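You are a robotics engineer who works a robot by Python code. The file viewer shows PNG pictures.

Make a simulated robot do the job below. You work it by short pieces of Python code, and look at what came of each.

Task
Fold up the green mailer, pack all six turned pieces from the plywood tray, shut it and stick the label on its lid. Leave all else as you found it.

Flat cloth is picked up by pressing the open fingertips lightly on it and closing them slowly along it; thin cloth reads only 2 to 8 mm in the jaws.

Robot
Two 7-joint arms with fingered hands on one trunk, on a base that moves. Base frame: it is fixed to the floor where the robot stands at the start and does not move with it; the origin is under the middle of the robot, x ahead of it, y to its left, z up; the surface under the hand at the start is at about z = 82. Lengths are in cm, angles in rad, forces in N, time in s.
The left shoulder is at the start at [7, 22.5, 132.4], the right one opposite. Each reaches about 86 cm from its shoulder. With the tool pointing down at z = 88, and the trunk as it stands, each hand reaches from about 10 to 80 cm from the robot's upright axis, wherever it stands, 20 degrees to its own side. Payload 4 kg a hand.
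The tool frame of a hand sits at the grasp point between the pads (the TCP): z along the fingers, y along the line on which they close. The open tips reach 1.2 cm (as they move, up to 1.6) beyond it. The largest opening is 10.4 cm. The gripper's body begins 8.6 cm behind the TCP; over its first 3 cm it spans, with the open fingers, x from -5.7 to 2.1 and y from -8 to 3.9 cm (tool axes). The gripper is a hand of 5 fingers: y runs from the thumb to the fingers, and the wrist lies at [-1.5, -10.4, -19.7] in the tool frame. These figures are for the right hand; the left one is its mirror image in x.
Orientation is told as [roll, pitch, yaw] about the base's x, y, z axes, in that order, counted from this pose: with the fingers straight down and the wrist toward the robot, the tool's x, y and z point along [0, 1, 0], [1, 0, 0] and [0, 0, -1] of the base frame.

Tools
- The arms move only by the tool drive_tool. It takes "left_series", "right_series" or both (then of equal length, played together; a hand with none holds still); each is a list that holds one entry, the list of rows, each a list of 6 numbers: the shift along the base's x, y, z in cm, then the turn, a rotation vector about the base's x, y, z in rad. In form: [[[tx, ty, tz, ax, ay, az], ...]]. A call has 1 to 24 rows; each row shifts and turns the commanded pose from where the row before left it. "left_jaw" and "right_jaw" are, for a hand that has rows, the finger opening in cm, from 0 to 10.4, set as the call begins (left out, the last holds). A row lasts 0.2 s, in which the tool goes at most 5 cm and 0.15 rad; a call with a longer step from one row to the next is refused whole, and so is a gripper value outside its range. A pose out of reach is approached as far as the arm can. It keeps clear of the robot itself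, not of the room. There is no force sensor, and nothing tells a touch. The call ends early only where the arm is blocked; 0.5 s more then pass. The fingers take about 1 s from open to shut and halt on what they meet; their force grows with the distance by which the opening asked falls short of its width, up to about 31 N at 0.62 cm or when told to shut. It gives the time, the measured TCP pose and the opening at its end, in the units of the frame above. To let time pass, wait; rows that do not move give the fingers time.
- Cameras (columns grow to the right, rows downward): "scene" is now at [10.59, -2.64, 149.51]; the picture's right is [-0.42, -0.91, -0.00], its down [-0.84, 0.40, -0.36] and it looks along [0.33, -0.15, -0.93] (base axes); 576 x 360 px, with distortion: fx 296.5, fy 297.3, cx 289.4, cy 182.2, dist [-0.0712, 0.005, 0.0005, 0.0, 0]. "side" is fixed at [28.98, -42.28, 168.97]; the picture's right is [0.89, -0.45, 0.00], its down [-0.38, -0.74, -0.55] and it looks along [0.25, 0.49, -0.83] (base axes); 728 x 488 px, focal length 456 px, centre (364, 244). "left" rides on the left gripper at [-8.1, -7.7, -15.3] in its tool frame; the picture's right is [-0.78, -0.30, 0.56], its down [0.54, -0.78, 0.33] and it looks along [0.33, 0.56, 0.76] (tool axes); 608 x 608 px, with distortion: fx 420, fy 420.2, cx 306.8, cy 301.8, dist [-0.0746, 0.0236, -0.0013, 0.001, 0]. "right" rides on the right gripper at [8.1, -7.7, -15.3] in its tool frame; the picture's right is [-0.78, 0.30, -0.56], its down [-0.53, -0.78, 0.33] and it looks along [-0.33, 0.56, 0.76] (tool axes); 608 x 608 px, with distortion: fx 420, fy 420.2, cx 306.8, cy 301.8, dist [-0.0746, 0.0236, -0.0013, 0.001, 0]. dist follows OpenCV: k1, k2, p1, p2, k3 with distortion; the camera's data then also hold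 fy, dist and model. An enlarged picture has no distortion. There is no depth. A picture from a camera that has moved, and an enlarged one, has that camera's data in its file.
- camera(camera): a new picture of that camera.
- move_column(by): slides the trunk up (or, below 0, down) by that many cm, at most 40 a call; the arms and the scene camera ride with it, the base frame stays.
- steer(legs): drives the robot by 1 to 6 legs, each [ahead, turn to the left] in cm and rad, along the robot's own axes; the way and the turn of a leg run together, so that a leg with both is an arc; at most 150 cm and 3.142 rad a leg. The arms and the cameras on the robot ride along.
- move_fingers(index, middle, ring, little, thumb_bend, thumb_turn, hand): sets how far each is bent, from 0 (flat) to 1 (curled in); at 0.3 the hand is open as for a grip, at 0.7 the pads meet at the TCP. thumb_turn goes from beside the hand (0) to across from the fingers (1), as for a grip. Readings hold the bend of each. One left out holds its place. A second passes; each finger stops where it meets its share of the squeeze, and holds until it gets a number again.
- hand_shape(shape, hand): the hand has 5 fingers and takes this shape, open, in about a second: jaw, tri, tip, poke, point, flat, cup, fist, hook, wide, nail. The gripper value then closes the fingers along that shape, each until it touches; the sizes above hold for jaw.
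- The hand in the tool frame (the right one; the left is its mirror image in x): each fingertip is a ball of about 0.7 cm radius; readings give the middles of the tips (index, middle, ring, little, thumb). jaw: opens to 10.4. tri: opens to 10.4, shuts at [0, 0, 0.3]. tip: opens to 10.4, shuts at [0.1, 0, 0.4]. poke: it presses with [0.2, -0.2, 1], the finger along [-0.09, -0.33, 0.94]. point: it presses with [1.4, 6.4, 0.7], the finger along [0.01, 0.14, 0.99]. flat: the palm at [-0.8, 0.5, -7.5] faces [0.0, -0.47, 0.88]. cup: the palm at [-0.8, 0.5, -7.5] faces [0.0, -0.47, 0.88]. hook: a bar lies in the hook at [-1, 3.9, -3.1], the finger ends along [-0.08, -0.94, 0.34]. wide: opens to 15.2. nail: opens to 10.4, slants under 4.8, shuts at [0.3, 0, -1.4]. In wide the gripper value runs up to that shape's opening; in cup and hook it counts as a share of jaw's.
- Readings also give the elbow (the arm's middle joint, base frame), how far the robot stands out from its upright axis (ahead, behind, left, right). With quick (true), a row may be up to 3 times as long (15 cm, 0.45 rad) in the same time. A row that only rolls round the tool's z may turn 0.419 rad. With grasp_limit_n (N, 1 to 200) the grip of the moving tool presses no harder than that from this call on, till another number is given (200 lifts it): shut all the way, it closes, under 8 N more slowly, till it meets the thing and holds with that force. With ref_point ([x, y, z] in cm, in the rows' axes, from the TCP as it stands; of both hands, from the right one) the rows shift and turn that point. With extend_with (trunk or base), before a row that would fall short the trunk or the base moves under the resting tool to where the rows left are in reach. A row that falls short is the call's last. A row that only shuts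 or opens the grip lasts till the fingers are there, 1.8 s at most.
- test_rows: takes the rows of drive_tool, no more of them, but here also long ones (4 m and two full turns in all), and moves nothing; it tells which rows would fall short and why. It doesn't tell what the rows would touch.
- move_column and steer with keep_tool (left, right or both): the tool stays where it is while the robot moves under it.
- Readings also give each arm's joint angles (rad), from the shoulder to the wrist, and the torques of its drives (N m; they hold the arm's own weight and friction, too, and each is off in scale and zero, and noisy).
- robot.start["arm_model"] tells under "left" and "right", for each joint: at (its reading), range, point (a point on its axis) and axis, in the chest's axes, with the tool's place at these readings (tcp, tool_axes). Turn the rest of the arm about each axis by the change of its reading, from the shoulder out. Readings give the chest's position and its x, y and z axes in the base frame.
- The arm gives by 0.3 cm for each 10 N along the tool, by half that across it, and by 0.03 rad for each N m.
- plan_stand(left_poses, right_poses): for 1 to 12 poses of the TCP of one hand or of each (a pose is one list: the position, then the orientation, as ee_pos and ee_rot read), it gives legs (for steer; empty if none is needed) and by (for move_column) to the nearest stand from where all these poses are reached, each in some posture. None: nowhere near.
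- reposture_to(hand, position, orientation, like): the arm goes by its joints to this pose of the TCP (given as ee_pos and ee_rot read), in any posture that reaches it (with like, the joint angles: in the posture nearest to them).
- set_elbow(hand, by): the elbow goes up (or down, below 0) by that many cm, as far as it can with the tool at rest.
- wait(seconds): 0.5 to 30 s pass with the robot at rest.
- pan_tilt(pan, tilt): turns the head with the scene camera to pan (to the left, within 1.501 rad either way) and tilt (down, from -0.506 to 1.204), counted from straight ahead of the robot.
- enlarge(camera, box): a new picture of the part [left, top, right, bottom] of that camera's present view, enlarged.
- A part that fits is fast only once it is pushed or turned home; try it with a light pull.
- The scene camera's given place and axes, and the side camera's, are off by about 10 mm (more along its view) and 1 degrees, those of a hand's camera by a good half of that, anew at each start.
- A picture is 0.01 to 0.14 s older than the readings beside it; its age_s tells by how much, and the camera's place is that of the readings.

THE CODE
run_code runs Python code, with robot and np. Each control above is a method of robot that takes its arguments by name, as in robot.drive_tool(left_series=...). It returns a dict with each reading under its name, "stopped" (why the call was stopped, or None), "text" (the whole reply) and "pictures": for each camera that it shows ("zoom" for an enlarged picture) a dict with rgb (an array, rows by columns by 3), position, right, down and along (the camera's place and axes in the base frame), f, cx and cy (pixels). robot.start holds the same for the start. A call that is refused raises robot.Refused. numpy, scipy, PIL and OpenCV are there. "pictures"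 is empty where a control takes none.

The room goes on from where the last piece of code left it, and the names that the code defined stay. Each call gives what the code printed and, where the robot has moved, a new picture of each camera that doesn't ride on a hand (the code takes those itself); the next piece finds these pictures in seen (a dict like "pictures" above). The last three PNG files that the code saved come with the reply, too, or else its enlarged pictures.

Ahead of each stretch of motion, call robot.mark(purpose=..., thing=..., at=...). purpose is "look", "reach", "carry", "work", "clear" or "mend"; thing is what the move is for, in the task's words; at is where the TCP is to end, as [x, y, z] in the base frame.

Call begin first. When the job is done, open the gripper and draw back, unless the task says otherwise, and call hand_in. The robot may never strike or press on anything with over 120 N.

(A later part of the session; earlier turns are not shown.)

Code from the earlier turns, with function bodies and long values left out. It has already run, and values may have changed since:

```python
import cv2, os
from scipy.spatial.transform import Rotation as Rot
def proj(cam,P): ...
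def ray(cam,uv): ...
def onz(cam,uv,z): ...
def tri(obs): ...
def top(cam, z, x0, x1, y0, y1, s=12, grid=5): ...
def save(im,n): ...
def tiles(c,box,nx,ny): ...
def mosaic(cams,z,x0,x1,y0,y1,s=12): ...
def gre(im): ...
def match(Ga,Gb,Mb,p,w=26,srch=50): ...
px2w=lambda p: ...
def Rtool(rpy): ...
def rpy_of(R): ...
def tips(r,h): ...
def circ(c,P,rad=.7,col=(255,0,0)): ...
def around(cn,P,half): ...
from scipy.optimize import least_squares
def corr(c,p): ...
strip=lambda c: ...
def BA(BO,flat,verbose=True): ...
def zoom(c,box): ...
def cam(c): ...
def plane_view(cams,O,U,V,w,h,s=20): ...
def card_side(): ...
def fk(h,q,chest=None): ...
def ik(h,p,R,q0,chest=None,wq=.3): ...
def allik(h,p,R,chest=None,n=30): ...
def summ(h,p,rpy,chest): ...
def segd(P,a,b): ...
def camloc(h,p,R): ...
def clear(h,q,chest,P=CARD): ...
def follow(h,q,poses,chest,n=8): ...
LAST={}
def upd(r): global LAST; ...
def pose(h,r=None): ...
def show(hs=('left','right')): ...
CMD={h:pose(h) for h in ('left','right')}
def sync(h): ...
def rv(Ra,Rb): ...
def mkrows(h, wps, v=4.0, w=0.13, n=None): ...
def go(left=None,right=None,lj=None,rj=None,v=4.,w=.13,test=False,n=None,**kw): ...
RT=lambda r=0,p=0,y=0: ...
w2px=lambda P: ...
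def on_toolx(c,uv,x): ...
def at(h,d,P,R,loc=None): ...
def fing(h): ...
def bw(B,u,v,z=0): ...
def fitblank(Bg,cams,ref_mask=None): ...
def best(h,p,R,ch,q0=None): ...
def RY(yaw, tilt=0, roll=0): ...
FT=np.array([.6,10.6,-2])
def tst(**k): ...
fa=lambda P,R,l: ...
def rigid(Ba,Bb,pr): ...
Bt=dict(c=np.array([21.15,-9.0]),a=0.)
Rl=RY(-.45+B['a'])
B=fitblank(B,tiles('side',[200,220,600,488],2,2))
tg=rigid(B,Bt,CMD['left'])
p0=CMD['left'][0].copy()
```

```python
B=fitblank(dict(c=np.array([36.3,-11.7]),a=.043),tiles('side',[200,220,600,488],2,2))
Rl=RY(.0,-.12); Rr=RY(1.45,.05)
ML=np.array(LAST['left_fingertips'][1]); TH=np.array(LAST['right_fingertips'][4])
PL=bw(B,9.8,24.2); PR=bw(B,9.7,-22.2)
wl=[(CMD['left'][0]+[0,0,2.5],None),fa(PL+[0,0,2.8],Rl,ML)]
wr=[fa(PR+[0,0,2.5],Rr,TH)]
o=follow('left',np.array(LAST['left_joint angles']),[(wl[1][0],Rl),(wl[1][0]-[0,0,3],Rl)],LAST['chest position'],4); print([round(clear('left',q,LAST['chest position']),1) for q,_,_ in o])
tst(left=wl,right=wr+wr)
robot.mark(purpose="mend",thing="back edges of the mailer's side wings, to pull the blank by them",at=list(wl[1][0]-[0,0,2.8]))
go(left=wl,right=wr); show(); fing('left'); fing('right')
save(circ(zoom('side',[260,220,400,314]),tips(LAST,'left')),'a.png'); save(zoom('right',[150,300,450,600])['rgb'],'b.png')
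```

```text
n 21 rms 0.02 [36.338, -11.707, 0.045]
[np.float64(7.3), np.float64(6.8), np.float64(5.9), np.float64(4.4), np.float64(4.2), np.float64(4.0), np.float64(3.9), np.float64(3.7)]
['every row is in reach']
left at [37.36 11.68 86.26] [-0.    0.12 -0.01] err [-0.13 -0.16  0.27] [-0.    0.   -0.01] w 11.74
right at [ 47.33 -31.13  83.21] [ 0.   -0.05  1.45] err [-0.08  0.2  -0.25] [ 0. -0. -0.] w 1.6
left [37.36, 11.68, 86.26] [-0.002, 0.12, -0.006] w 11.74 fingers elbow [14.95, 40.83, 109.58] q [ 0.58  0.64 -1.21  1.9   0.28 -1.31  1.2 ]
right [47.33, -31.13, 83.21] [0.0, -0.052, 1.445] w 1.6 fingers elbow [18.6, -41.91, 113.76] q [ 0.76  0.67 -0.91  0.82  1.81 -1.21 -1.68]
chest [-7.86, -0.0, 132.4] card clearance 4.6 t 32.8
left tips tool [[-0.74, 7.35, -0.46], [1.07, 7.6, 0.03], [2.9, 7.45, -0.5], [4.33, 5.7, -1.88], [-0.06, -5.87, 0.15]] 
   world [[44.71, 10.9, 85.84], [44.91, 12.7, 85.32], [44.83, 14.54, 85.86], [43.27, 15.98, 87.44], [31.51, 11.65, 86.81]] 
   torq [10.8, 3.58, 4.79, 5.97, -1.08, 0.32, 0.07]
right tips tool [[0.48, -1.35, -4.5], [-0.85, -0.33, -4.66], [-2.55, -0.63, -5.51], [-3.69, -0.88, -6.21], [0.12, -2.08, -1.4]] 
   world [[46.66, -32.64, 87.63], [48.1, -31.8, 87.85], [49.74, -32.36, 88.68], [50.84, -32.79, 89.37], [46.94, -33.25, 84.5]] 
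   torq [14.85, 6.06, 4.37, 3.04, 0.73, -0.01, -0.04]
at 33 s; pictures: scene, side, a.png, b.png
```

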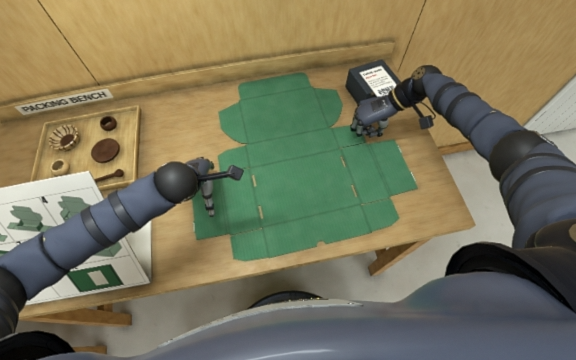

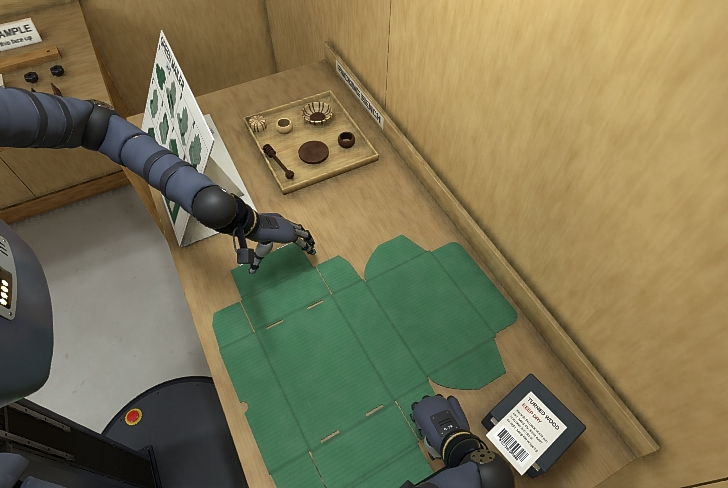

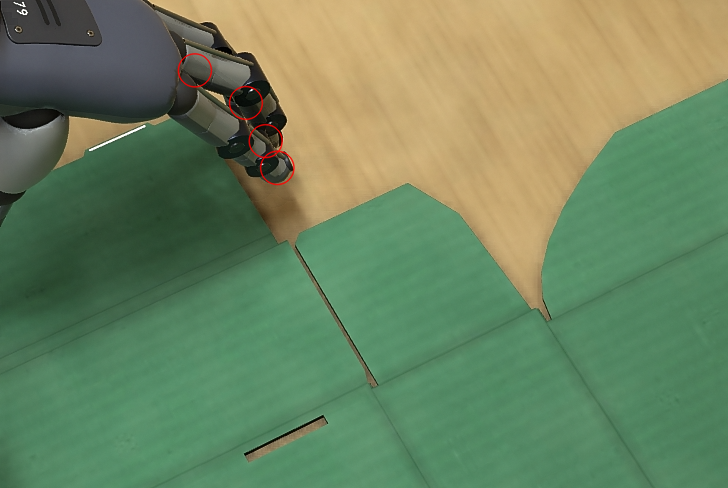

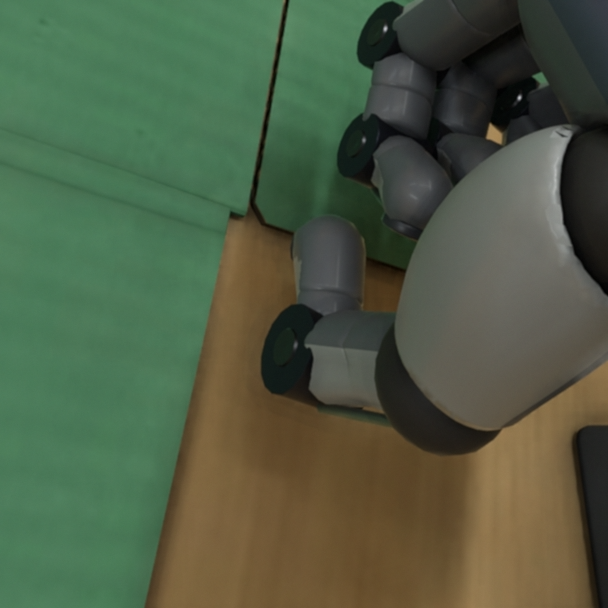

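```python
go(left=[(CMD['left'][0]+[0,0,-2.85],None)],right=[(CMD['right'][0]+[0,0,-2.0],None)],v=1.0)
print(tips(LAST,'left')[1],tips(LAST,'right')[4])
def pull_pose(Bx):
    out={}
    for h,d,uv in (('left',1,(8.7,24.2)),('right',4,(8.75,-21.45))):
        dd=bw(Bx,*uv)-tips(LAST,h)[d]; dd[2]=0; out[h]=[(CMD[h][0]+dd,None)]
    return out
Bm=dict(c=B['c']+(Bt['c']-B['c'])*.3,a=B['a']*.7)
robot.mark(purpose="carry",thing="green mailer blank, to the bench edge",at=list(pull_pose(Bt)['right'][0][0]))
go(**pull_pose(Bm),v=1.2)
print(tips(LAST,'left')[1],tips(LAST,'right')[4],Bm)
B=fitblank(Bm,tiles('side',[180,220,600,488],2,2))
save(zoom('right',[150,300,450,600])['rgb'],'b.png')
```

```text
left at [37.36 11.75 83.5 ] [-0.    0.11 -0.  ] err [-0.13 -0.09  0.36] [-0.   -0.01 -0.  ] w 11.74
right at [ 47.36 -31.25  81.38] [ 0.   -0.05  1.44] err [-0.05  0.08 -0.08] [ 0.   -0.   -0.01] w 1.55
[44.93 12.83 82.64] [ 46.97 -33.37  82.67]
left at [32.27 12.74 83.54] [0.   0.11 0.01] err [-0.    0.16  0.4 ] [ 0.   -0.01  0.  ] w 11.75
right at [ 41.68 -30.07  81.49] [ 0.   -0.05  1.45] err [ 0.03 -0.05  0.03] [ 0.  0. -0.] w 1.55
[40.06 13.69 82.58] [ 41.28 -32.24  82.92] {'c': array([ 31.78, -10.89]), 'a': np.float64(0.031764591532632)}
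n 21 rms 0.195 [31.733, -10.778, 0.029]
at 36 s; pictures: scene, side, b.png
```

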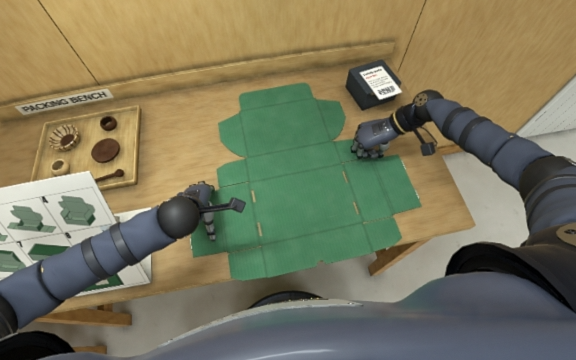

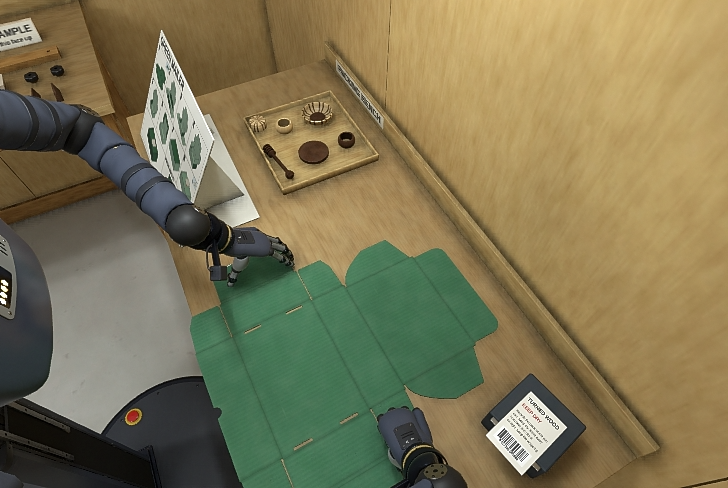

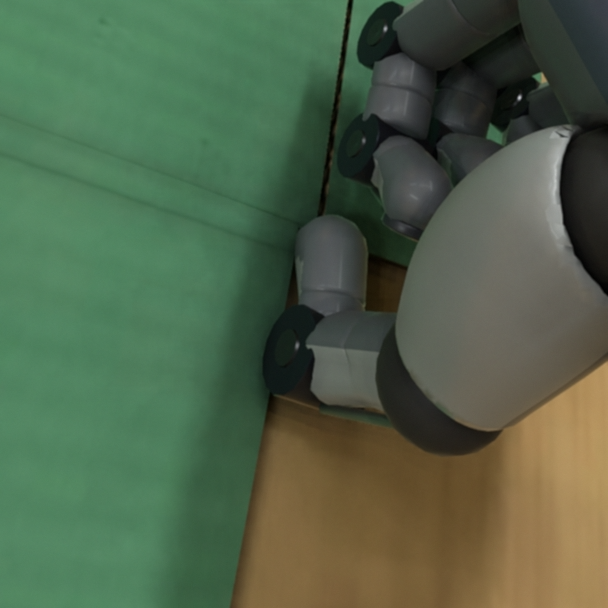

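```python
pp=pull_pose(Bt); pp['right']=[(pp['right'][0][0]+[0,0,-.1],None)]
go(**pp,v=1.5)
print(tips(LAST,'left')[1],tips(LAST,'right')[4])
B=fitblank(Bt,tiles('side',[120,220,560,488],2,2)); show()
save(zoom('right',[150,300,450,600])['rgb'],'b.png')
```

```text
left at [22.03 14.26 83.6 ] [0.   0.1  0.01] err [-0.03  0.17  0.46] [ 0.   -0.02  0.01] w 11.56
right at [ 30.29 -28.23  81.23] [-0.   -0.05  1.45] err [ 0.01 -0.01 -0.13] [-0.   -0.   -0.01] w 1.53
[29.8  15.8  82.78] [ 29.98 -30.24  82.67]
n 21 rms 0.145 [20.724, -8.491, 0.007]
left [22.03, 14.26, 83.6] [0.002, 0.103, 0.006] w 11.56 fingers elbow [6.04, 45.35, 109.17] q [ 0.27  0.82 -1.33  2.21 -0.1  -1.37  1.43]
right [30.29, -28.23, 81.23] [-0.003, -0.048, 1.445] w 1.53 fingers elbow [5.84, -50.7, 116.09] q [ 0.32  1.06 -0.94  1.58  1.82 -0.81 -1.47]
chest [-7.79, -0.06, 132.41] card clearance 8.9 t 37.7
at 38 s; pictures: scene, side, b.png
```

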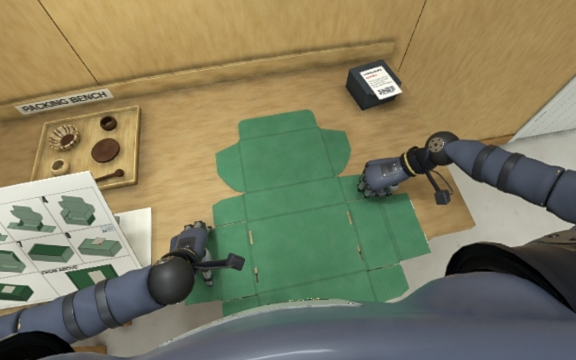

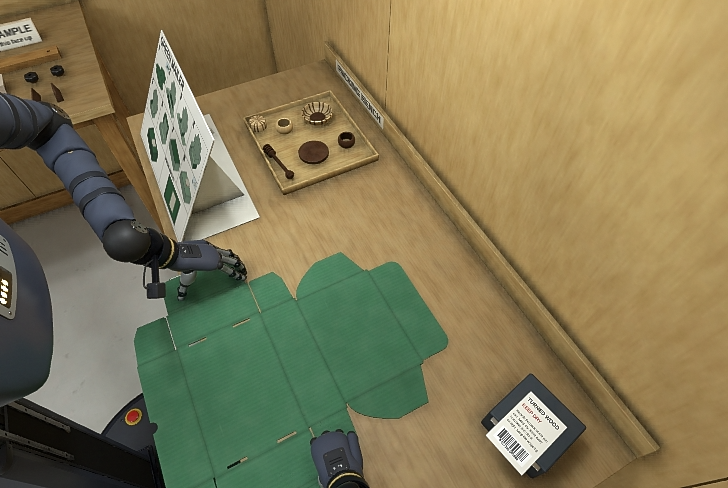

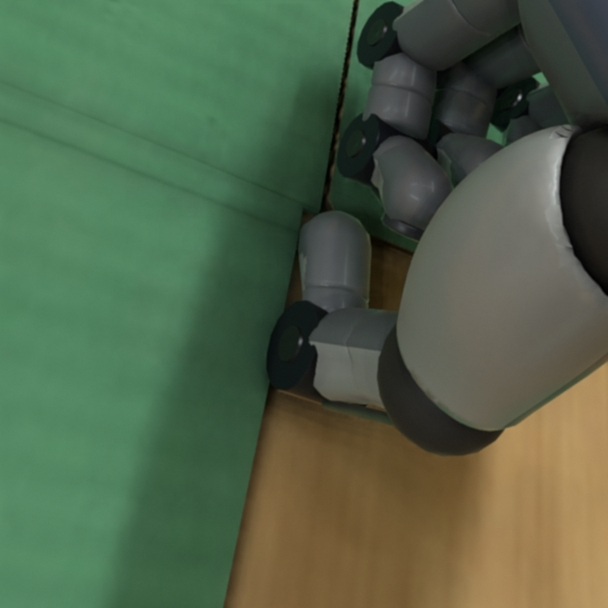

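```python
def roty(pr,ang,O):
    Ry=Rot.from_euler('y',ang).as_matrix(); O=np.array(O,float); return (O+Ry@(pr[0]-O),Ry@pr[1])
TL=np.array(LAST['left_fingertips'][4]); ML=np.array(LAST['left_fingertips'][1]); print(TL,ML)
Rl=RY(-.45,0.); hold=fa(bw(B,-7.3,5.5,0)*[1,1,0]+[0,0,82.85-.27],Rl,TL)
EDGE=(16.7,0,82.0)
rock=roty(hold,-.2,EDGE)
Rr=RY(1.3,.15)
robot.mark(purpose="reach",thing="overhanging floor of the green mailer and the lid's side flap",at=list(rock[0]))
go(left=[(CMD['left'][0]+[0.3,0,3],None),(rock[0]+[0,0,2.2],rock[1])],right=[(CMD['right'][0]+[.4,-.3,3],None),fa((45,-31.5,88.5),Rr,FT)])
upd(robot.hand_shape(shape='flat',hand='right')); fing('right')
robot.mark(purpose="work",thing="green mailer: rock the lid end off the bench",at=list(rock[0]))
go(left=[rock],v=.6); fing('left'); show()
save(cam('right')['rgb'],'a.png')
```

```text
[ 0.03 -5.94  0.03] [1.49 7.82 0.02]
left at [18.37 -5.44 85.2 ] [ 0.09 -0.18 -0.46] err [-0.19  0.21  0.  ] [-0.  0. -0.] w 11.8
right at [ 42.96 -41.64  84.6 ] [ 0.   -0.15  1.3 ] err [ 0.11 -0.17 -0.34] [ 0. -0. -0.] w 1.61
right tips tool [[1.13, 9.29, -2.14], [-1.01, 10.39, -1.7], [-3.3, 9.16, -1.75], [-5.51, 6.86, -2.88], [4.58, 5.37, -4.56]] 
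   world [[44.38, -32.7, 88.22], [46.75, -32.17, 87.95], [48.62, -33.96, 87.82], [50.09, -36.92, 88.58], [39.91, -35.85, 90.02]] 
   torq [12.91, 9.73, 4.43, 2.47, 0.93, -0.35, -0.08]
left at [18.44 -5.76 83.28] [ 0.08 -0.17 -0.46] err [-0.12 -0.11  0.28] [-0.    0.01  0.  ] w 11.8
left tips tool [[-0.81, 7.38, -0.4], [1.12, 7.64, 0.16], [2.97, 7.42, -0.5], [4.33, 5.7, -1.88], [0.02, -6.08, 0.15]] 
   world [[24.54, -9.7, 84.89], [25.7, -8.07, 84.55], [26.17, -6.31, 85.31], [24.96, -4.33, 86.47], [13.1, -3.1, 82.08]] 
   torq [4.14, -1.82, 2.31, 6.42, -0.48, 0.23, 0.0]
left [18.44, -5.76, 83.28] [0.084, -0.175, -0.457] w 11.8 fingers elbow [8.48, 30.94, 101.97] q [ 0.3   0.33 -1.66  1.96 -0.53 -1.4   1.25]
right [43.05, -41.52, 84.71] [-0.002, -0.153, 1.297] w 0.0 flat elbow [13.49, -46.77, 115.26] q [ 0.64  0.86 -0.79  0.79  2.02 -1.27 -1.83]
chest [-7.89, 0.01, 132.34] card clearance 13.1 t 42.0
at 42 s; pictures: scene, side, a.png
```

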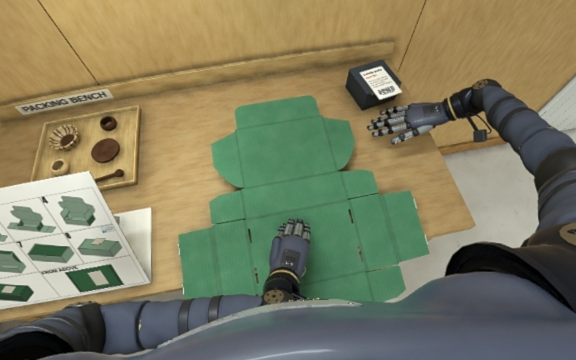

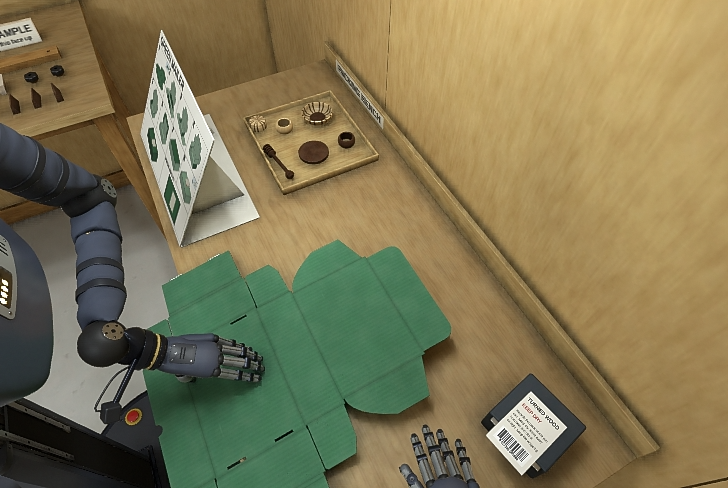

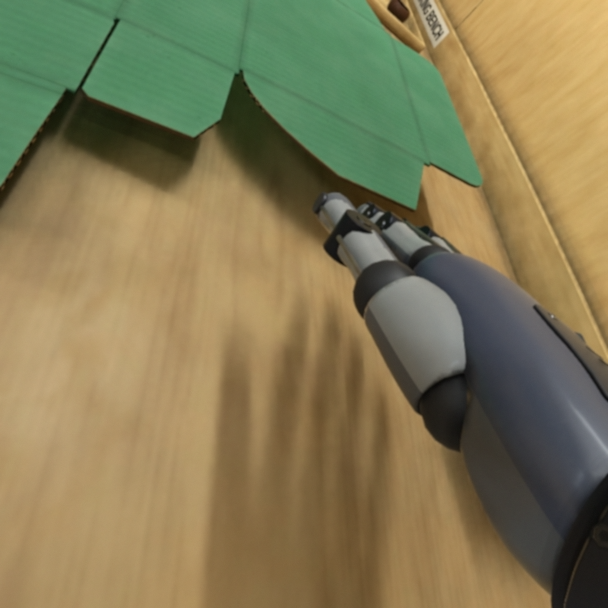

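```python
rc=cam('right'); sd=cam('side'); s1=cam('scene')
def T3(name,*obs):
    P,e=tri(obs); print(name,P.round(2),np.round(e,2)); return P
T3('dR2',(rc,(337,174)),(sd,(399,414)),(s1,(354,142)))
T3('dR1',(rc,(414,207)),(sd,(429,398)),(s1,(349,121)))
T3('tuckR',(rc,(427,163)),(sd,(423,353)))
T3('hinge',(rc,(241,71)),(sd,(345,401)))
T3('ear',(rc,(196,135)),(sd,(356,436)))
T3('backcrease',(rc,(117,20)),(sd,(304,424)))
T3('dL1',(sd,(338,240)),(s1,(212,145)))
```

```text
dR2 [ 44.31 -27.16  86.65] [0.14 0.22 0.13]
dR1 [ 50.32 -27.42  87.84] [0.05 0.19 0.16]
tuckR [ 53.54 -20.15  88.02] [0.04 0.04]
hinge [ 37.02 -20.91  86.03] [0.04 0.04]
ear [ 36.   -26.59  83.77] [0.39 0.39]
backcrease [ 29.1  -20.79  84.39] [0.06 0.06]
dL1 [50.44 10.32 87.34] [0.11 0.11]
at 42 s; pictures: none, as the robot has not moved
```

```python
robot.mark(purpose="reach",thing="underside of the mailer's lid",at=[45,-33,82])
upd(robot.move_fingers(thumb_turn=.97,thumb_bend=.95,hand='right')); fing('right')
IX=np.array(LAST['right_fingertips'][0])
H=bw(B,8.65,0)
def lidpt(th,r=18.,y=-19.,off=.95):
    t=np.radians(th); return np.array([H[0]+r*np.cos(t)+off*np.sin(t),y,82.25+r*np.sin(t)-off*np.cos(t)])
sched=[(20,1.3,.22,-21.5),(35,1.35,.36,-19.5),(50,1.45,.46,-19),(65,1.57,.5,-19),(80,1.66,.5,-19),(95,1.68,.48,-19),(110,1.68,.45,-19)]
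Ri=RY(1.3,.08)
ins=[fa((46.3,-29.5,84.7),Ri,IX),fa((47.4,-23.5,84.7),Ri,IX)]
arc=[fa(lidpt(t,y=y),RY(a,b),IX) for t,a,b,y in sched]
print('thumb at insert',ins[1][0]+Ri@np.array(LAST['right_fingertips'][4]))
tst(right=ins+arc)
for q,e,a in follow('right',np.array(LAST['right_joint angles']),ins+arc,LAST['chest position'],1): print(q,round(e,2))
save(cam('right')['rgb'],'a.png')
```

```text
right tips tool [[1.19, 9.69, -2.62], [-1.03, 10.59, -1.99], [-3.29, 9.49, -2.14], [-5.46, 7.48, -3.6], [4.49, 3.67, -4.05]] 
   world [[44.38, -32.37, 88.76], [46.79, -32.02, 88.28], [48.66, -33.7, 88.27], [50.15, -36.42, 89.41], [39.53, -37.41, 89.25]] 
   torq [12.48, 9.77, 4.61, 2.17, 0.81, -0.23, -0.08]
thumb at insert [ 42.58 -28.51  85.64]
['every row is in reach']
[ 0.69  0.75 -0.86  0.7   1.93 -1.2  -1.81] 0.0
[ 0.67  0.73 -0.89  0.86  1.88 -1.09 -1.65] 0.0
[ 0.6   0.75 -0.82  0.93  1.99 -1.1  -1.69] 0.0
[ 0.54  0.78 -0.76  1.04  2.09 -1.15 -1.73] 0.0
[ 0.52  0.81 -0.72  1.1   2.17 -1.25 -1.77] 0.0
[ 0.5   0.86 -0.72  1.19  2.21 -1.35 -1.79] 0.0
[ 0.44  0.95 -0.71  1.34  2.23 -1.36 -1.78] 0.0
[ 0.31  1.07 -0.69  1.53  2.27 -1.28 -1.79] 0.0
[ 0.17  1.19 -0.68  1.68  2.31 -1.16 -1.85] 0.0
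at 43 s; pictures: scene, side, a.png
```

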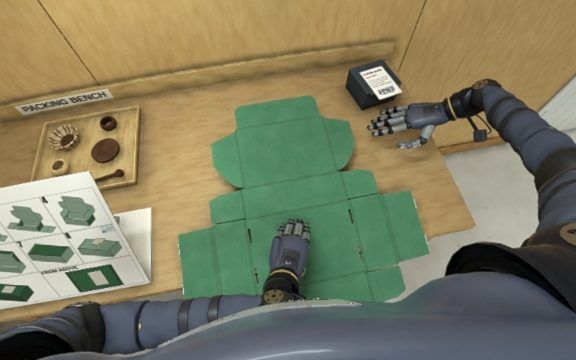

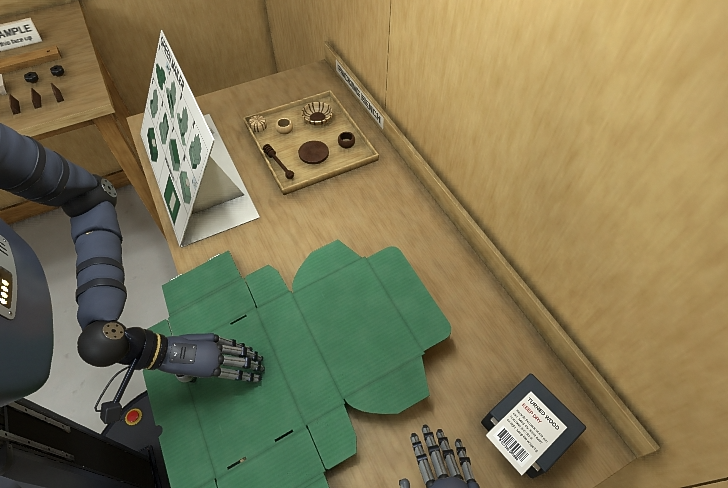

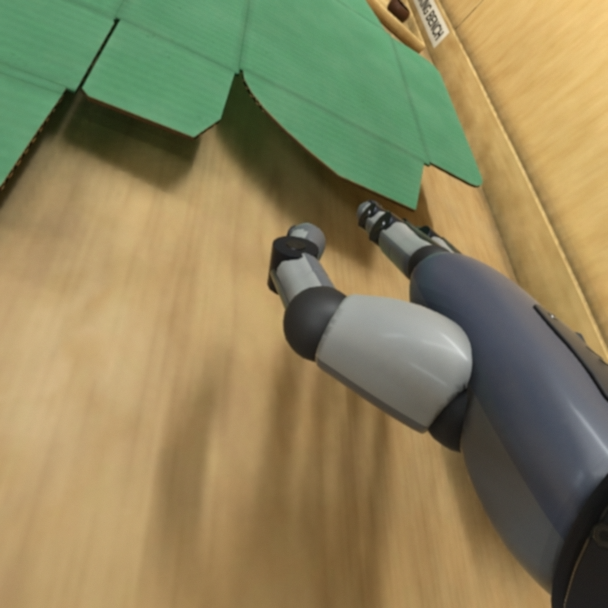

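```python
print(LAST['right_bend'])
go(right=[fa((46.1,-30,85.0),Ri,IX)],v=2); fing('right'); print(LAST['right_bend'])
save(cam('right')['rgb'],'a.png')
```

```text
[0.0, 0.0, 0.02, 0.0, 0.96, 0.24]
right at [ 44.8  -39.44  81.45] [-0.   -0.08  1.3 ] err [ 0.08 -0.02 -0.16] [ 0. -0. -0.] w 5.48
right tips tool [[1.13, 9.63, -2.49], [-1.03, 10.59, -1.99], [-3.29, 9.49, -2.14], [-5.46, 7.48, -3.6], [3.79, 3.33, -3.31]] 
   world [[46.22, -30.08, 84.71], [48.57, -29.7, 84.29], [50.45, -31.37, 84.36], [51.97, -34.0, 85.66], [41.96, -35.48, 85.01]] 
   torq [13.01, 8.97, 4.01, 2.34, 0.8, -0.1, 0.02]
[0.0, 0.0, 0.02, 0.0, 1.0, 0.31]
at 44 s; pictures: scene, side, a.png
```

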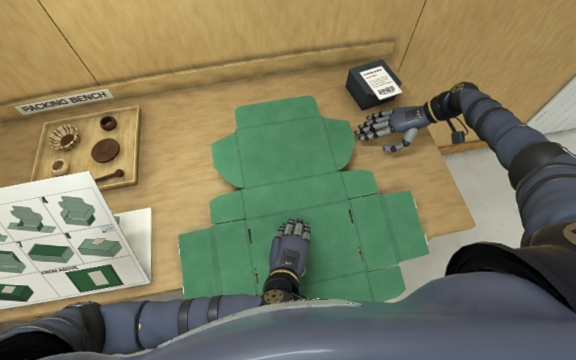

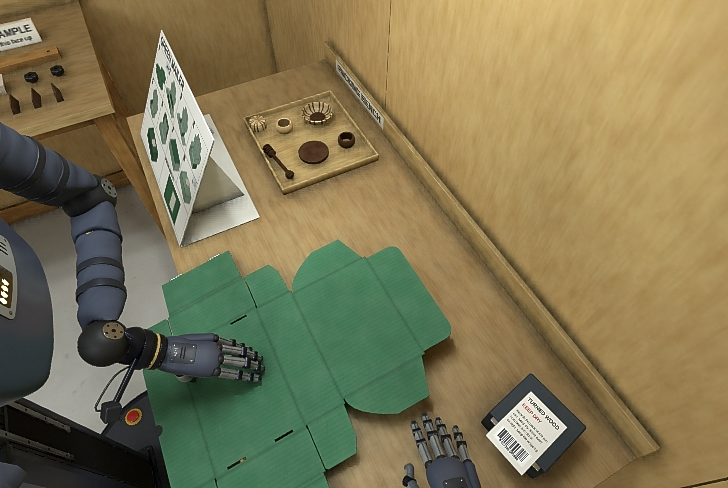

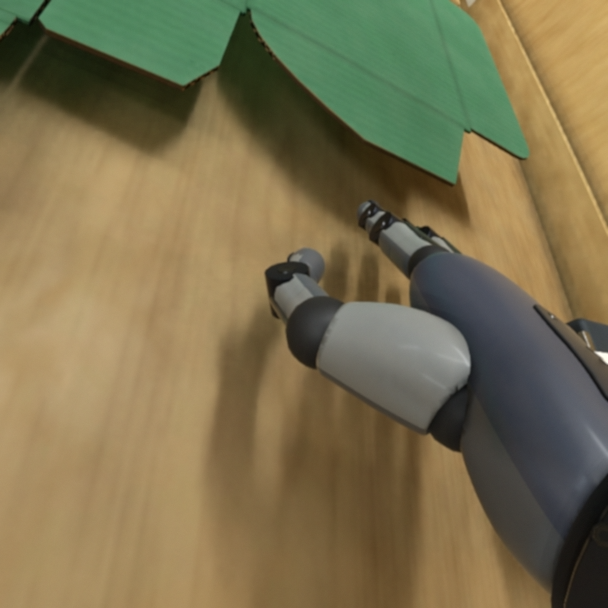

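```python
go(right=[fa((47.4,-23.8,84.7),Ri,IX)],v=2.2); fing('right')
hold2=roty(hold,.025,(25.5,0,82.9)); hold2=(hold2[0]+[0,0,-.22],hold2[1])
robot.mark(purpose="work",thing="back wall and lid of the green mailer",at=list(arc[-1][0]))
go(left=[hold2],right=[fa(lidpt(16,y=-23),RY(1.3,.16),IX)],n=5)
go(right=[fa(lidpt(30,y=-22.3),RY(1.35,.33),IX)],v=2)
upd(robot.move_fingers(thumb_turn=.97,thumb_bend=.75,hand='right')); fing('right'); print(LAST['right_bend']); fing('left')
save(cam('right')['rgb'],'a.png')
```

```text
right at [ 45.9  -33.19  81.2 ] [-0.   -0.08  1.3 ] err [-0.12  0.03 -0.11] [ 0. -0. -0.] w 5.48
right tips tool [[1.13, 9.63, -2.49], [-1.03, 10.64, -1.89], [-3.29, 9.49, -2.14], [-5.46, 7.48, -3.6], [3.93, 3.27, -3.55]] 
   world [[47.32, -23.83, 84.46], [49.68, -23.39, 83.95], [51.55, -25.12, 84.11], [53.07, -27.75, 85.41], [42.9, -29.27, 84.99]] 
   torq [13.83, 7.2, 4.93, 2.59, 0.93, -0.21, -0.08]
left at [18.7  -5.7  82.95] [-0.01  0.01 -0.45] err [-0.02 -0.05  0.39] [-0.01 -0.01  0.  ] w 11.81
right at [ 45.72 -32.21  82.04] [-0.   -0.15  1.3 ] err [ 0.08 -0.08 -0.13] [-0.01 -0.   -0.  ] w 5.42
right at [ 44.82 -30.75  84.69] [-0.01 -0.33  1.35] err [ 0.04 -0.07 -0.12] [-0.   -0.01 -0.01] w 5.5
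right tips tool [[1.11, 9.6, -2.39], [-1.03, 10.64, -1.89], [-3.29, 9.49, -2.14], [-5.46, 7.48, -3.6], [6.14, 0.46, -1.76]] 
   world [[45.57, -22.35, 89.99], [47.91, -21.71, 89.86], [49.85, -23.35, 89.74], [51.43, -26.15, 90.49], [38.79, -29.47, 86.45]] 
   torq [13.69, 8.24, 4.85, 3.73, 1.28, -0.48, 0.0]
[0.0, 0.0, 0.02, 0.0, 0.87, 0.28]
left tips tool [[-0.81, 7.38, -0.4], [1.09, 7.84, -0.16], [2.97, 7.42, -0.5], [4.33, 5.7, -1.88], [-0.02, -6.04, 0.06]] 
   world [[24.93, -9.74, 83.41], [26.17, -8.23, 83.14], [26.62, -6.35, 83.46], [25.68, -4.37, 84.83], [13.2, -3.17, 83.05]] 
   torq [5.02, 0.73, 2.32, 5.24, 0.01, -0.1, 0.05]
at 50 s; pictures: scene, side, a.png
```

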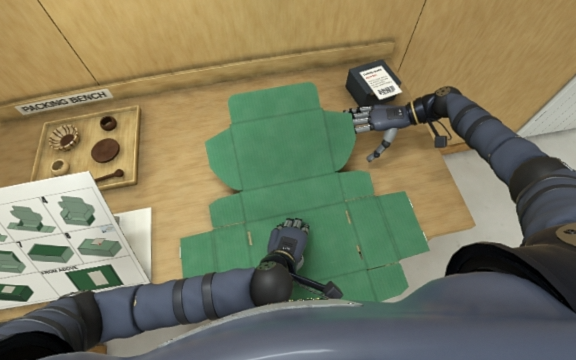

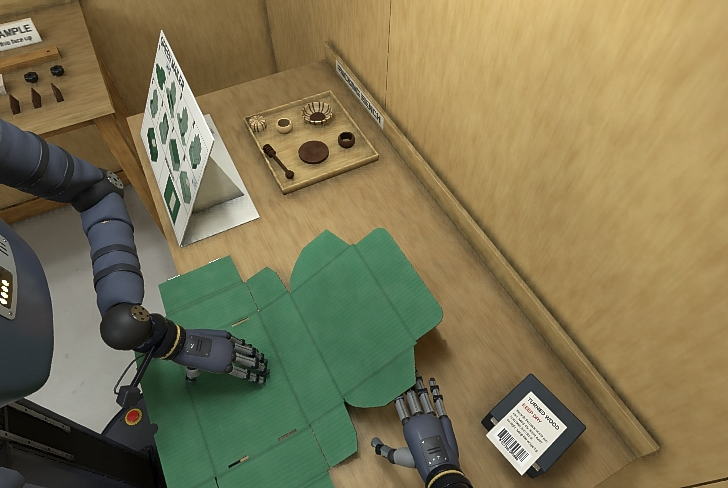

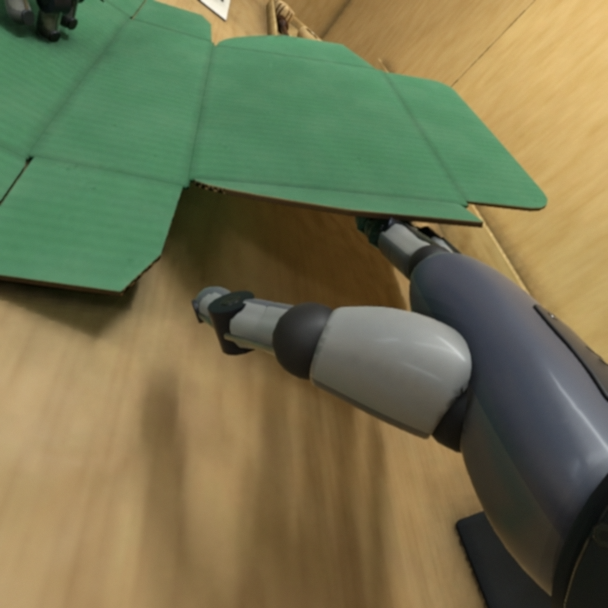

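```python
def Rax(ax,deg): return Rot.from_rotvec(np.array(ax,float)*np.radians(deg)).as_matrix()
ANG0=dict(F=0,K=0,Ld=0,T=0,dR=0,dL=0,eFR=0,eFL=0,eKR=0,eKL=0,SR=0,SL=0,pR=0,pL=0,iR=0,iL=0,pitch=0,roll=0,z=0)
def model(S):
    A=dict(ANG0); A.update(S); out={}
    R_=Rax([0,0,1],np.degrees(A['a']))@Rax([0,-1,0],A['pitch'])@Rax([1,0,0],A['roll']); fl=(R_,np.array([A['x'],A['y'],82.2+A['z']]))
    def child(par,o,ax,deg): return (par[0]@Rax(ax,deg),par[1]+par[0]@np.array(o,float))
    def poly(n,fr,pts): out[n]=np.array([fr[1]+fr[0]@np.array([a,b,0.]) for a,b in pts])
    poly('floor',fl,[(-8.65,-13.05),(8.65,-13.05),(8.65,13.05),(-8.65,13.05)])
    F=child(fl,(-8.65,0,0),(0,1,0),A['F']); poly('F',F,[(0,-12.75),(-7.75,-12.75),(-7.75,12.75),(0,12.75)])
    K=child(fl,(8.65,0,0),(0,-1,0),A['K']); poly('K',K,[(0,-12.75),(7.85,-12.75),(7.85,12.75),(0,12.75)])
    L=child(K,(7.85,0,0),(0,-1,0),A['Ld']); poly('Ld',L,[(0,-11.95),(16.75,-11.95),(16.75,11.95),(0,11.95)])
    Tk=child(L,(16.75,0,0),(0,-1,0),A['T']); poly('T',Tk,[(0,-11.4),(5.3,-11.4),(6.6,-10.9),(7.1,-9.6),(7.1,9.6),(6.6,10.9),(5.3,11.4),(0,11.4)])
    for s,k in((-1,'R'),(1,'L')):
        D=child(L,(0,s*11.95,0),(s,0,0),A['d'+k]); poly('d'+k,D,[(.2,0),(.9,s*2),(3.4,s*4.5),(7.35,s*6.85),(13.7,s*6.85),(16.05,0)])
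        E=child(F,(0,s*12.75,0),(s,0,0),A['eF'+k]); poly('eF'+k,E,[(-.25,0),(-.25,s*8.2),(-5.95,s*8.2),(-7.15,s*5.65),(-7.6,0)])
        E=child(K,(0,s*12.75,0),(s,0,0),A['eK'+k]); poly('eK'+k,E,[(.25,0),(.25,s*8.2),(6.05,s*8.2),(7.25,s*5.65),(7.7,0)])
        W=child(fl,(0,s*13.05,0),(s,0,0),A['S'+k]); poly('S'+k,W,[(-8.7,0),(-8.7,s*7.85),(8.7,s*7.85),(8.7,0)])
        Pp=child(W,(0,s*7.85,0),(s,0,0),A['p'+k]); poly('p'+k,Pp,[(-8.4,0),(-8.4,s*.65),(8.4,s*.65),(8.4,0)])
        I=child(Pp,(0,s*.65,0),(s,0,0),A['i'+k]); poly('i'+k,I,[(-8.35,0),(-8.07,s*7.55),(8.07,s*7.55),(8.35,0)])
    return out
def overlay(c,S,col=(255,40,40),lab=False):
    im=c['rgb'].copy()
    for n,P in model(S).items():
        Q=np.vstack([np.linspace(P[i],P[(i+1)%len(P)],6) for i in range(len(P))])
        if ((Q-c['position'])@c['along']).min()<1: continue
        cv2.polylines(im,[np.clip(proj(c,Q)*16,-1e6,1e6).astype(np.int32)],True,col,1,cv2.LINE_AA,4)
    return im
def fitm(S,free,picks,w=.02):
    def f(x):
        S2=dict(S); S2.update(zip(free,x)); m=model(S2); o=[]
        for c,n,i,uv in picks:
            P=m[n][i]; o+=list((proj(c,P)-uv)*((P-c['position'])@c['along'])/c['f'])
        return np.r_[o,w*.05*(x-x0)]
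    x0=np.array([{**ANG0,**S}[k] for k in free],float); s=least_squares(f,x0,loss='soft_l1',f_scale=.2)
    S2=dict(S); S2.update(zip(free,s.x)); print({k:round(float(S2[k]),3 if k=='a' else 1) for k in free},'res',np.hypot(*f(s.x)[:2*len(picks)].reshape(-1,2).T).round(2)); return S2
S=dict(x=B['c'][0],y=B['c'][1],a=B['a'],K=20,dR=20)
rc=cam('right'); sd=cam('side'); s1=cam('scene')
S=fitm(S,['K','Ld','dR','dL','x','y','a','pitch'],[(rc,'dR',4,(483,222)),(rc,'Ld',1,(466,203)),(rc,'K',1,(187,183)),(rc,'eKR',2,(123,291)),(rc,'K',0,(30,159)),(rc,'Ld',2,(388,72)),(rc,'K',2,(214,45)),
 (sd,'dL',4,(327,229)),(sd,'dR',4,(415,383)),(sd,'dR',3,(385,405)),(sd,'Ld',1,(415,343)),(sd,'K',1,(343,400)),(sd,'K',2,(290,292)),(sd,'iL',2,(231,255)),(sd,'iL',1,(160,284))])
save(overlay(rc,S),'a.png'); save(overlay(zoom('side',[120,210,520,488]),S),'b.png')
```

```text
{'K': 23.2, 'Ld': 6.1, 'dR': 25.6, 'dL': -0.4, 'x': 20.9, 'y': -8.2, 'a': 0.017, 'pitch': -0.3} res [0.09 0.05 0.2  0.07 0.08 0.62 0.2  0.01 0.18 0.1  0.2  0.3  0.39 0.09 0.21]
at 50 s; pictures: a.png, b.png
```

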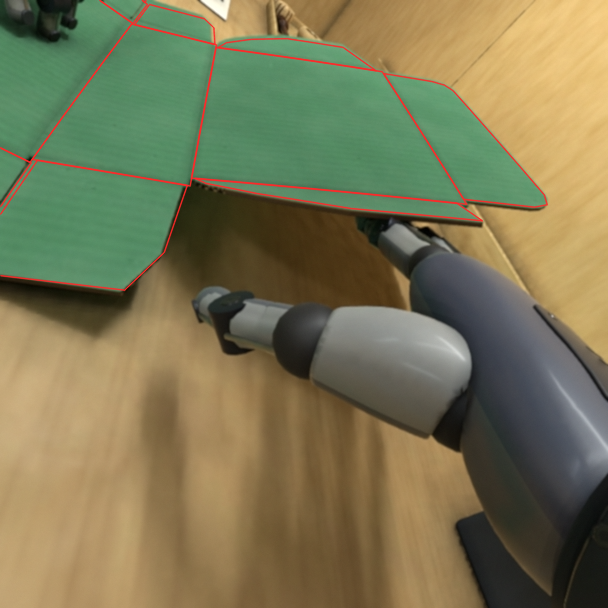

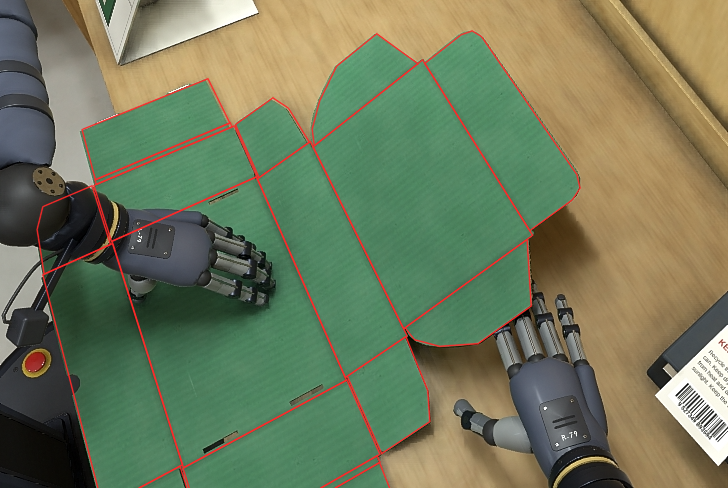

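```python
upd(robot.wait(seconds=1)); fing('right'); print(LAST['right_bend'],LAST['right_shape'])
```

```text
right tips tool [[1.11, 9.6, -2.39], [-1.03, 10.64, -1.89], [-3.29, 9.49, -2.14], [-5.46, 7.48, -3.6], [6.17, 0.43, -1.87]] 
   world [[45.56, -22.38, 90.03], [47.9, -21.74, 89.9], [49.84, -23.38, 89.78], [51.42, -26.18, 90.53], [38.74, -29.56, 86.59]] 
   torq [13.88, 6.95, 4.69, 3.81, 1.45, -0.42, -0.05]
[0.0, 0.0, 0.02, 0.0, 0.85, 0.27] fingers
at 51 s; pictures: scene, side
```

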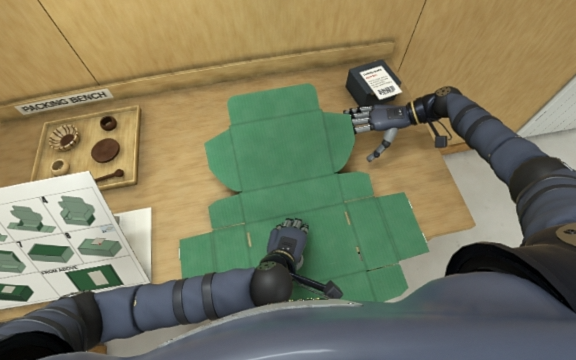

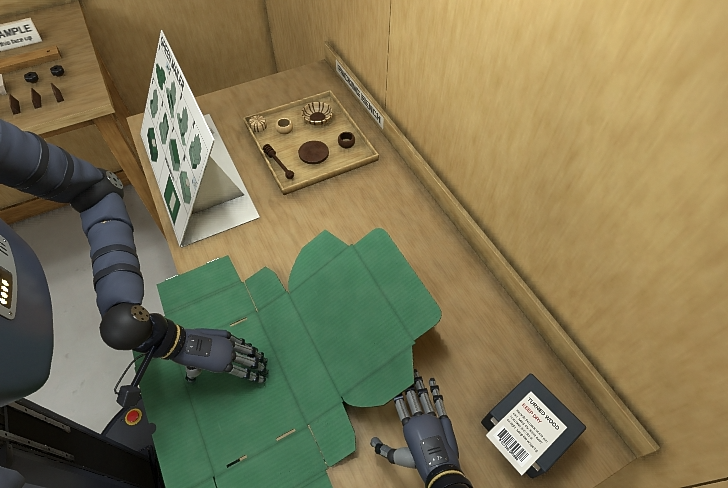

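```python
IX=np.array(LAST['right_fingertips'][0])
sched=[(38,17.5,1.42,.45,-20.3),(48,16.5,1.55,.56,-18.3),(62,15.5,1.62,.56,-17.8),(76,15,1.68,.53,-17.8),(90,15,1.68,.5,-17.8)]
arc=[fa(lidpt(t,r,y),RY(a,b),IX) for t,r,a,b,y in sched]
tst(right=arc)
go(left=[(CMD['left'][0]+[0,0,-.2],None)],right=arc[:1],v=2)
go(right=arc[1:],v=2.2); show(); fing('left')
rc=cam('right'); S.update(K=84,Ld=6,dR=10)
save(overlay(rc,S),'a.png'); save(overlay(zoom('side',[120,210,520,488]),S),'b.png')
```

```text
['every row is in reach']
left at [18.73 -5.81 82.84] [-0.01  0.01 -0.45] err [ 0.01 -0.16  0.48] [-0.01 -0.01 -0.  ] w 11.78
right at [ 43.74 -27.94  85.85] [ 0.   -0.45  1.41] err [ 0.04  0.05 -0.1 ] [-0.    0.   -0.01] w 8.98
right at [ 32.1  -24.77  90.54] [ 0.   -0.5   1.67] err [-0.12  0.14 -0.01] [ 0.    0.   -0.01] w 9.19
left [18.7, -5.72, 82.99] [-0.014, 0.009, -0.453] w 11.96 fingers elbow [10.04, 31.44, 102.36] q [ 0.35  0.33 -1.57  1.98 -0.22 -1.37  1.19]
right [32.1, -24.77, 90.54] [0.002, -0.504, 1.673] w 9.19 fingers elbow [6.94, -48.49, 114.02] q [ 0.34  0.96 -0.7   1.41  2.23 -1.3  -1.83]
chest [-7.93, -0.04, 132.39] card clearance 12.0 t 53.8
left tips tool [[-0.81, 7.38, -0.4], [1.07, 7.9, 0.03], [2.97, 7.42, -0.5], [4.33, 5.7, -1.88], [0.0, -6.12, 0.06]] 
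   world [[24.99, -9.67, 83.33], [26.27, -8.22, 82.87], [26.68, -6.29, 83.38], [25.75, -4.31, 84.76], [13.2, -3.04, 82.99]] 
   torq [4.48, 0.99, 1.79, 3.94, 0.15, -0.33, 0.0]
at 54 s; pictures: scene, side, a.png, b.png
```

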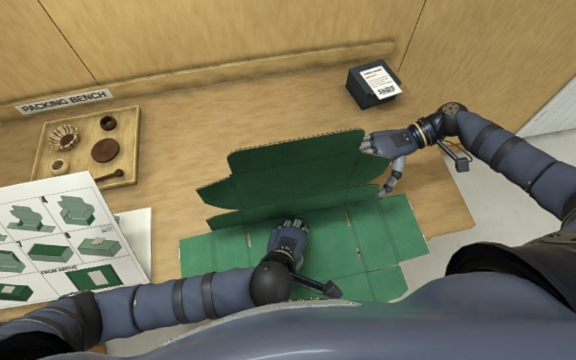

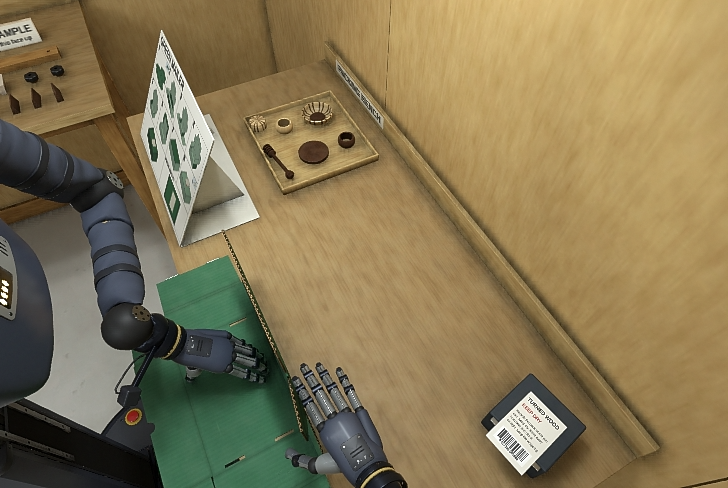

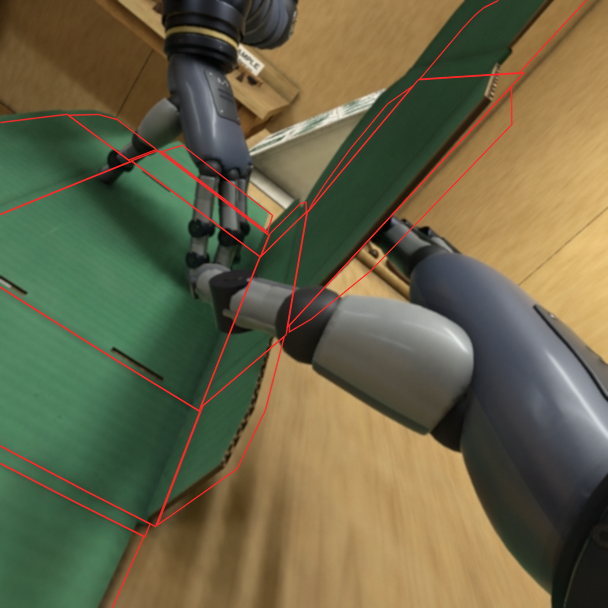

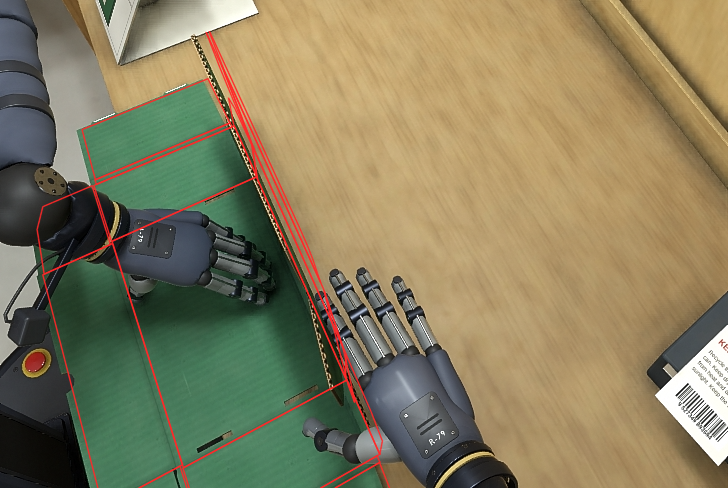

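```python
H=np.array([29.55,-8.2,82.25])
arc=[fa(lidpt(t,14.5,-17.8),RY(1.68,.48),IX) for t in (98,105,112)]
go(right=arc,v=2)
rc=cam('right'); sdz=zoom('side',[120,210,520,488]); S.update(K=111,Ld=3,dR=10); save(overlay(rc,S),'a.png')
robot.mark(purpose="clear",thing="lid of the green mailer",at=list(fa(lidpt(72,14.5,-17.8),RY(1.65,.48),IX)[0]))
go(right=[fa(lidpt(t,14.5,-17.8),RY(1.66,.48),IX) for t in (100,88,76)],v=2.5)
rc=cam('right'); S.update(K=88,Ld=1,dR=10); save(overlay(rc,S),'b.png'); save(overlay(zoom('side',[120,210,520,488]),S),'c.png')
```

```text
right at [ 26.89 -25.03  89.6 ] [-0.   -0.48  1.68] err [-0.02  0.02  0.1 ] [ 0.   -0.   -0.01] w 9.32
right at [ 35.78 -25.2   89.28] [ 0.   -0.48  1.66] err [ 0.03 -0.12 -0.26] [ 0.  0. -0.] w 9.16
at 56 s; pictures: scene, side, a.png, b.png, c.png
```

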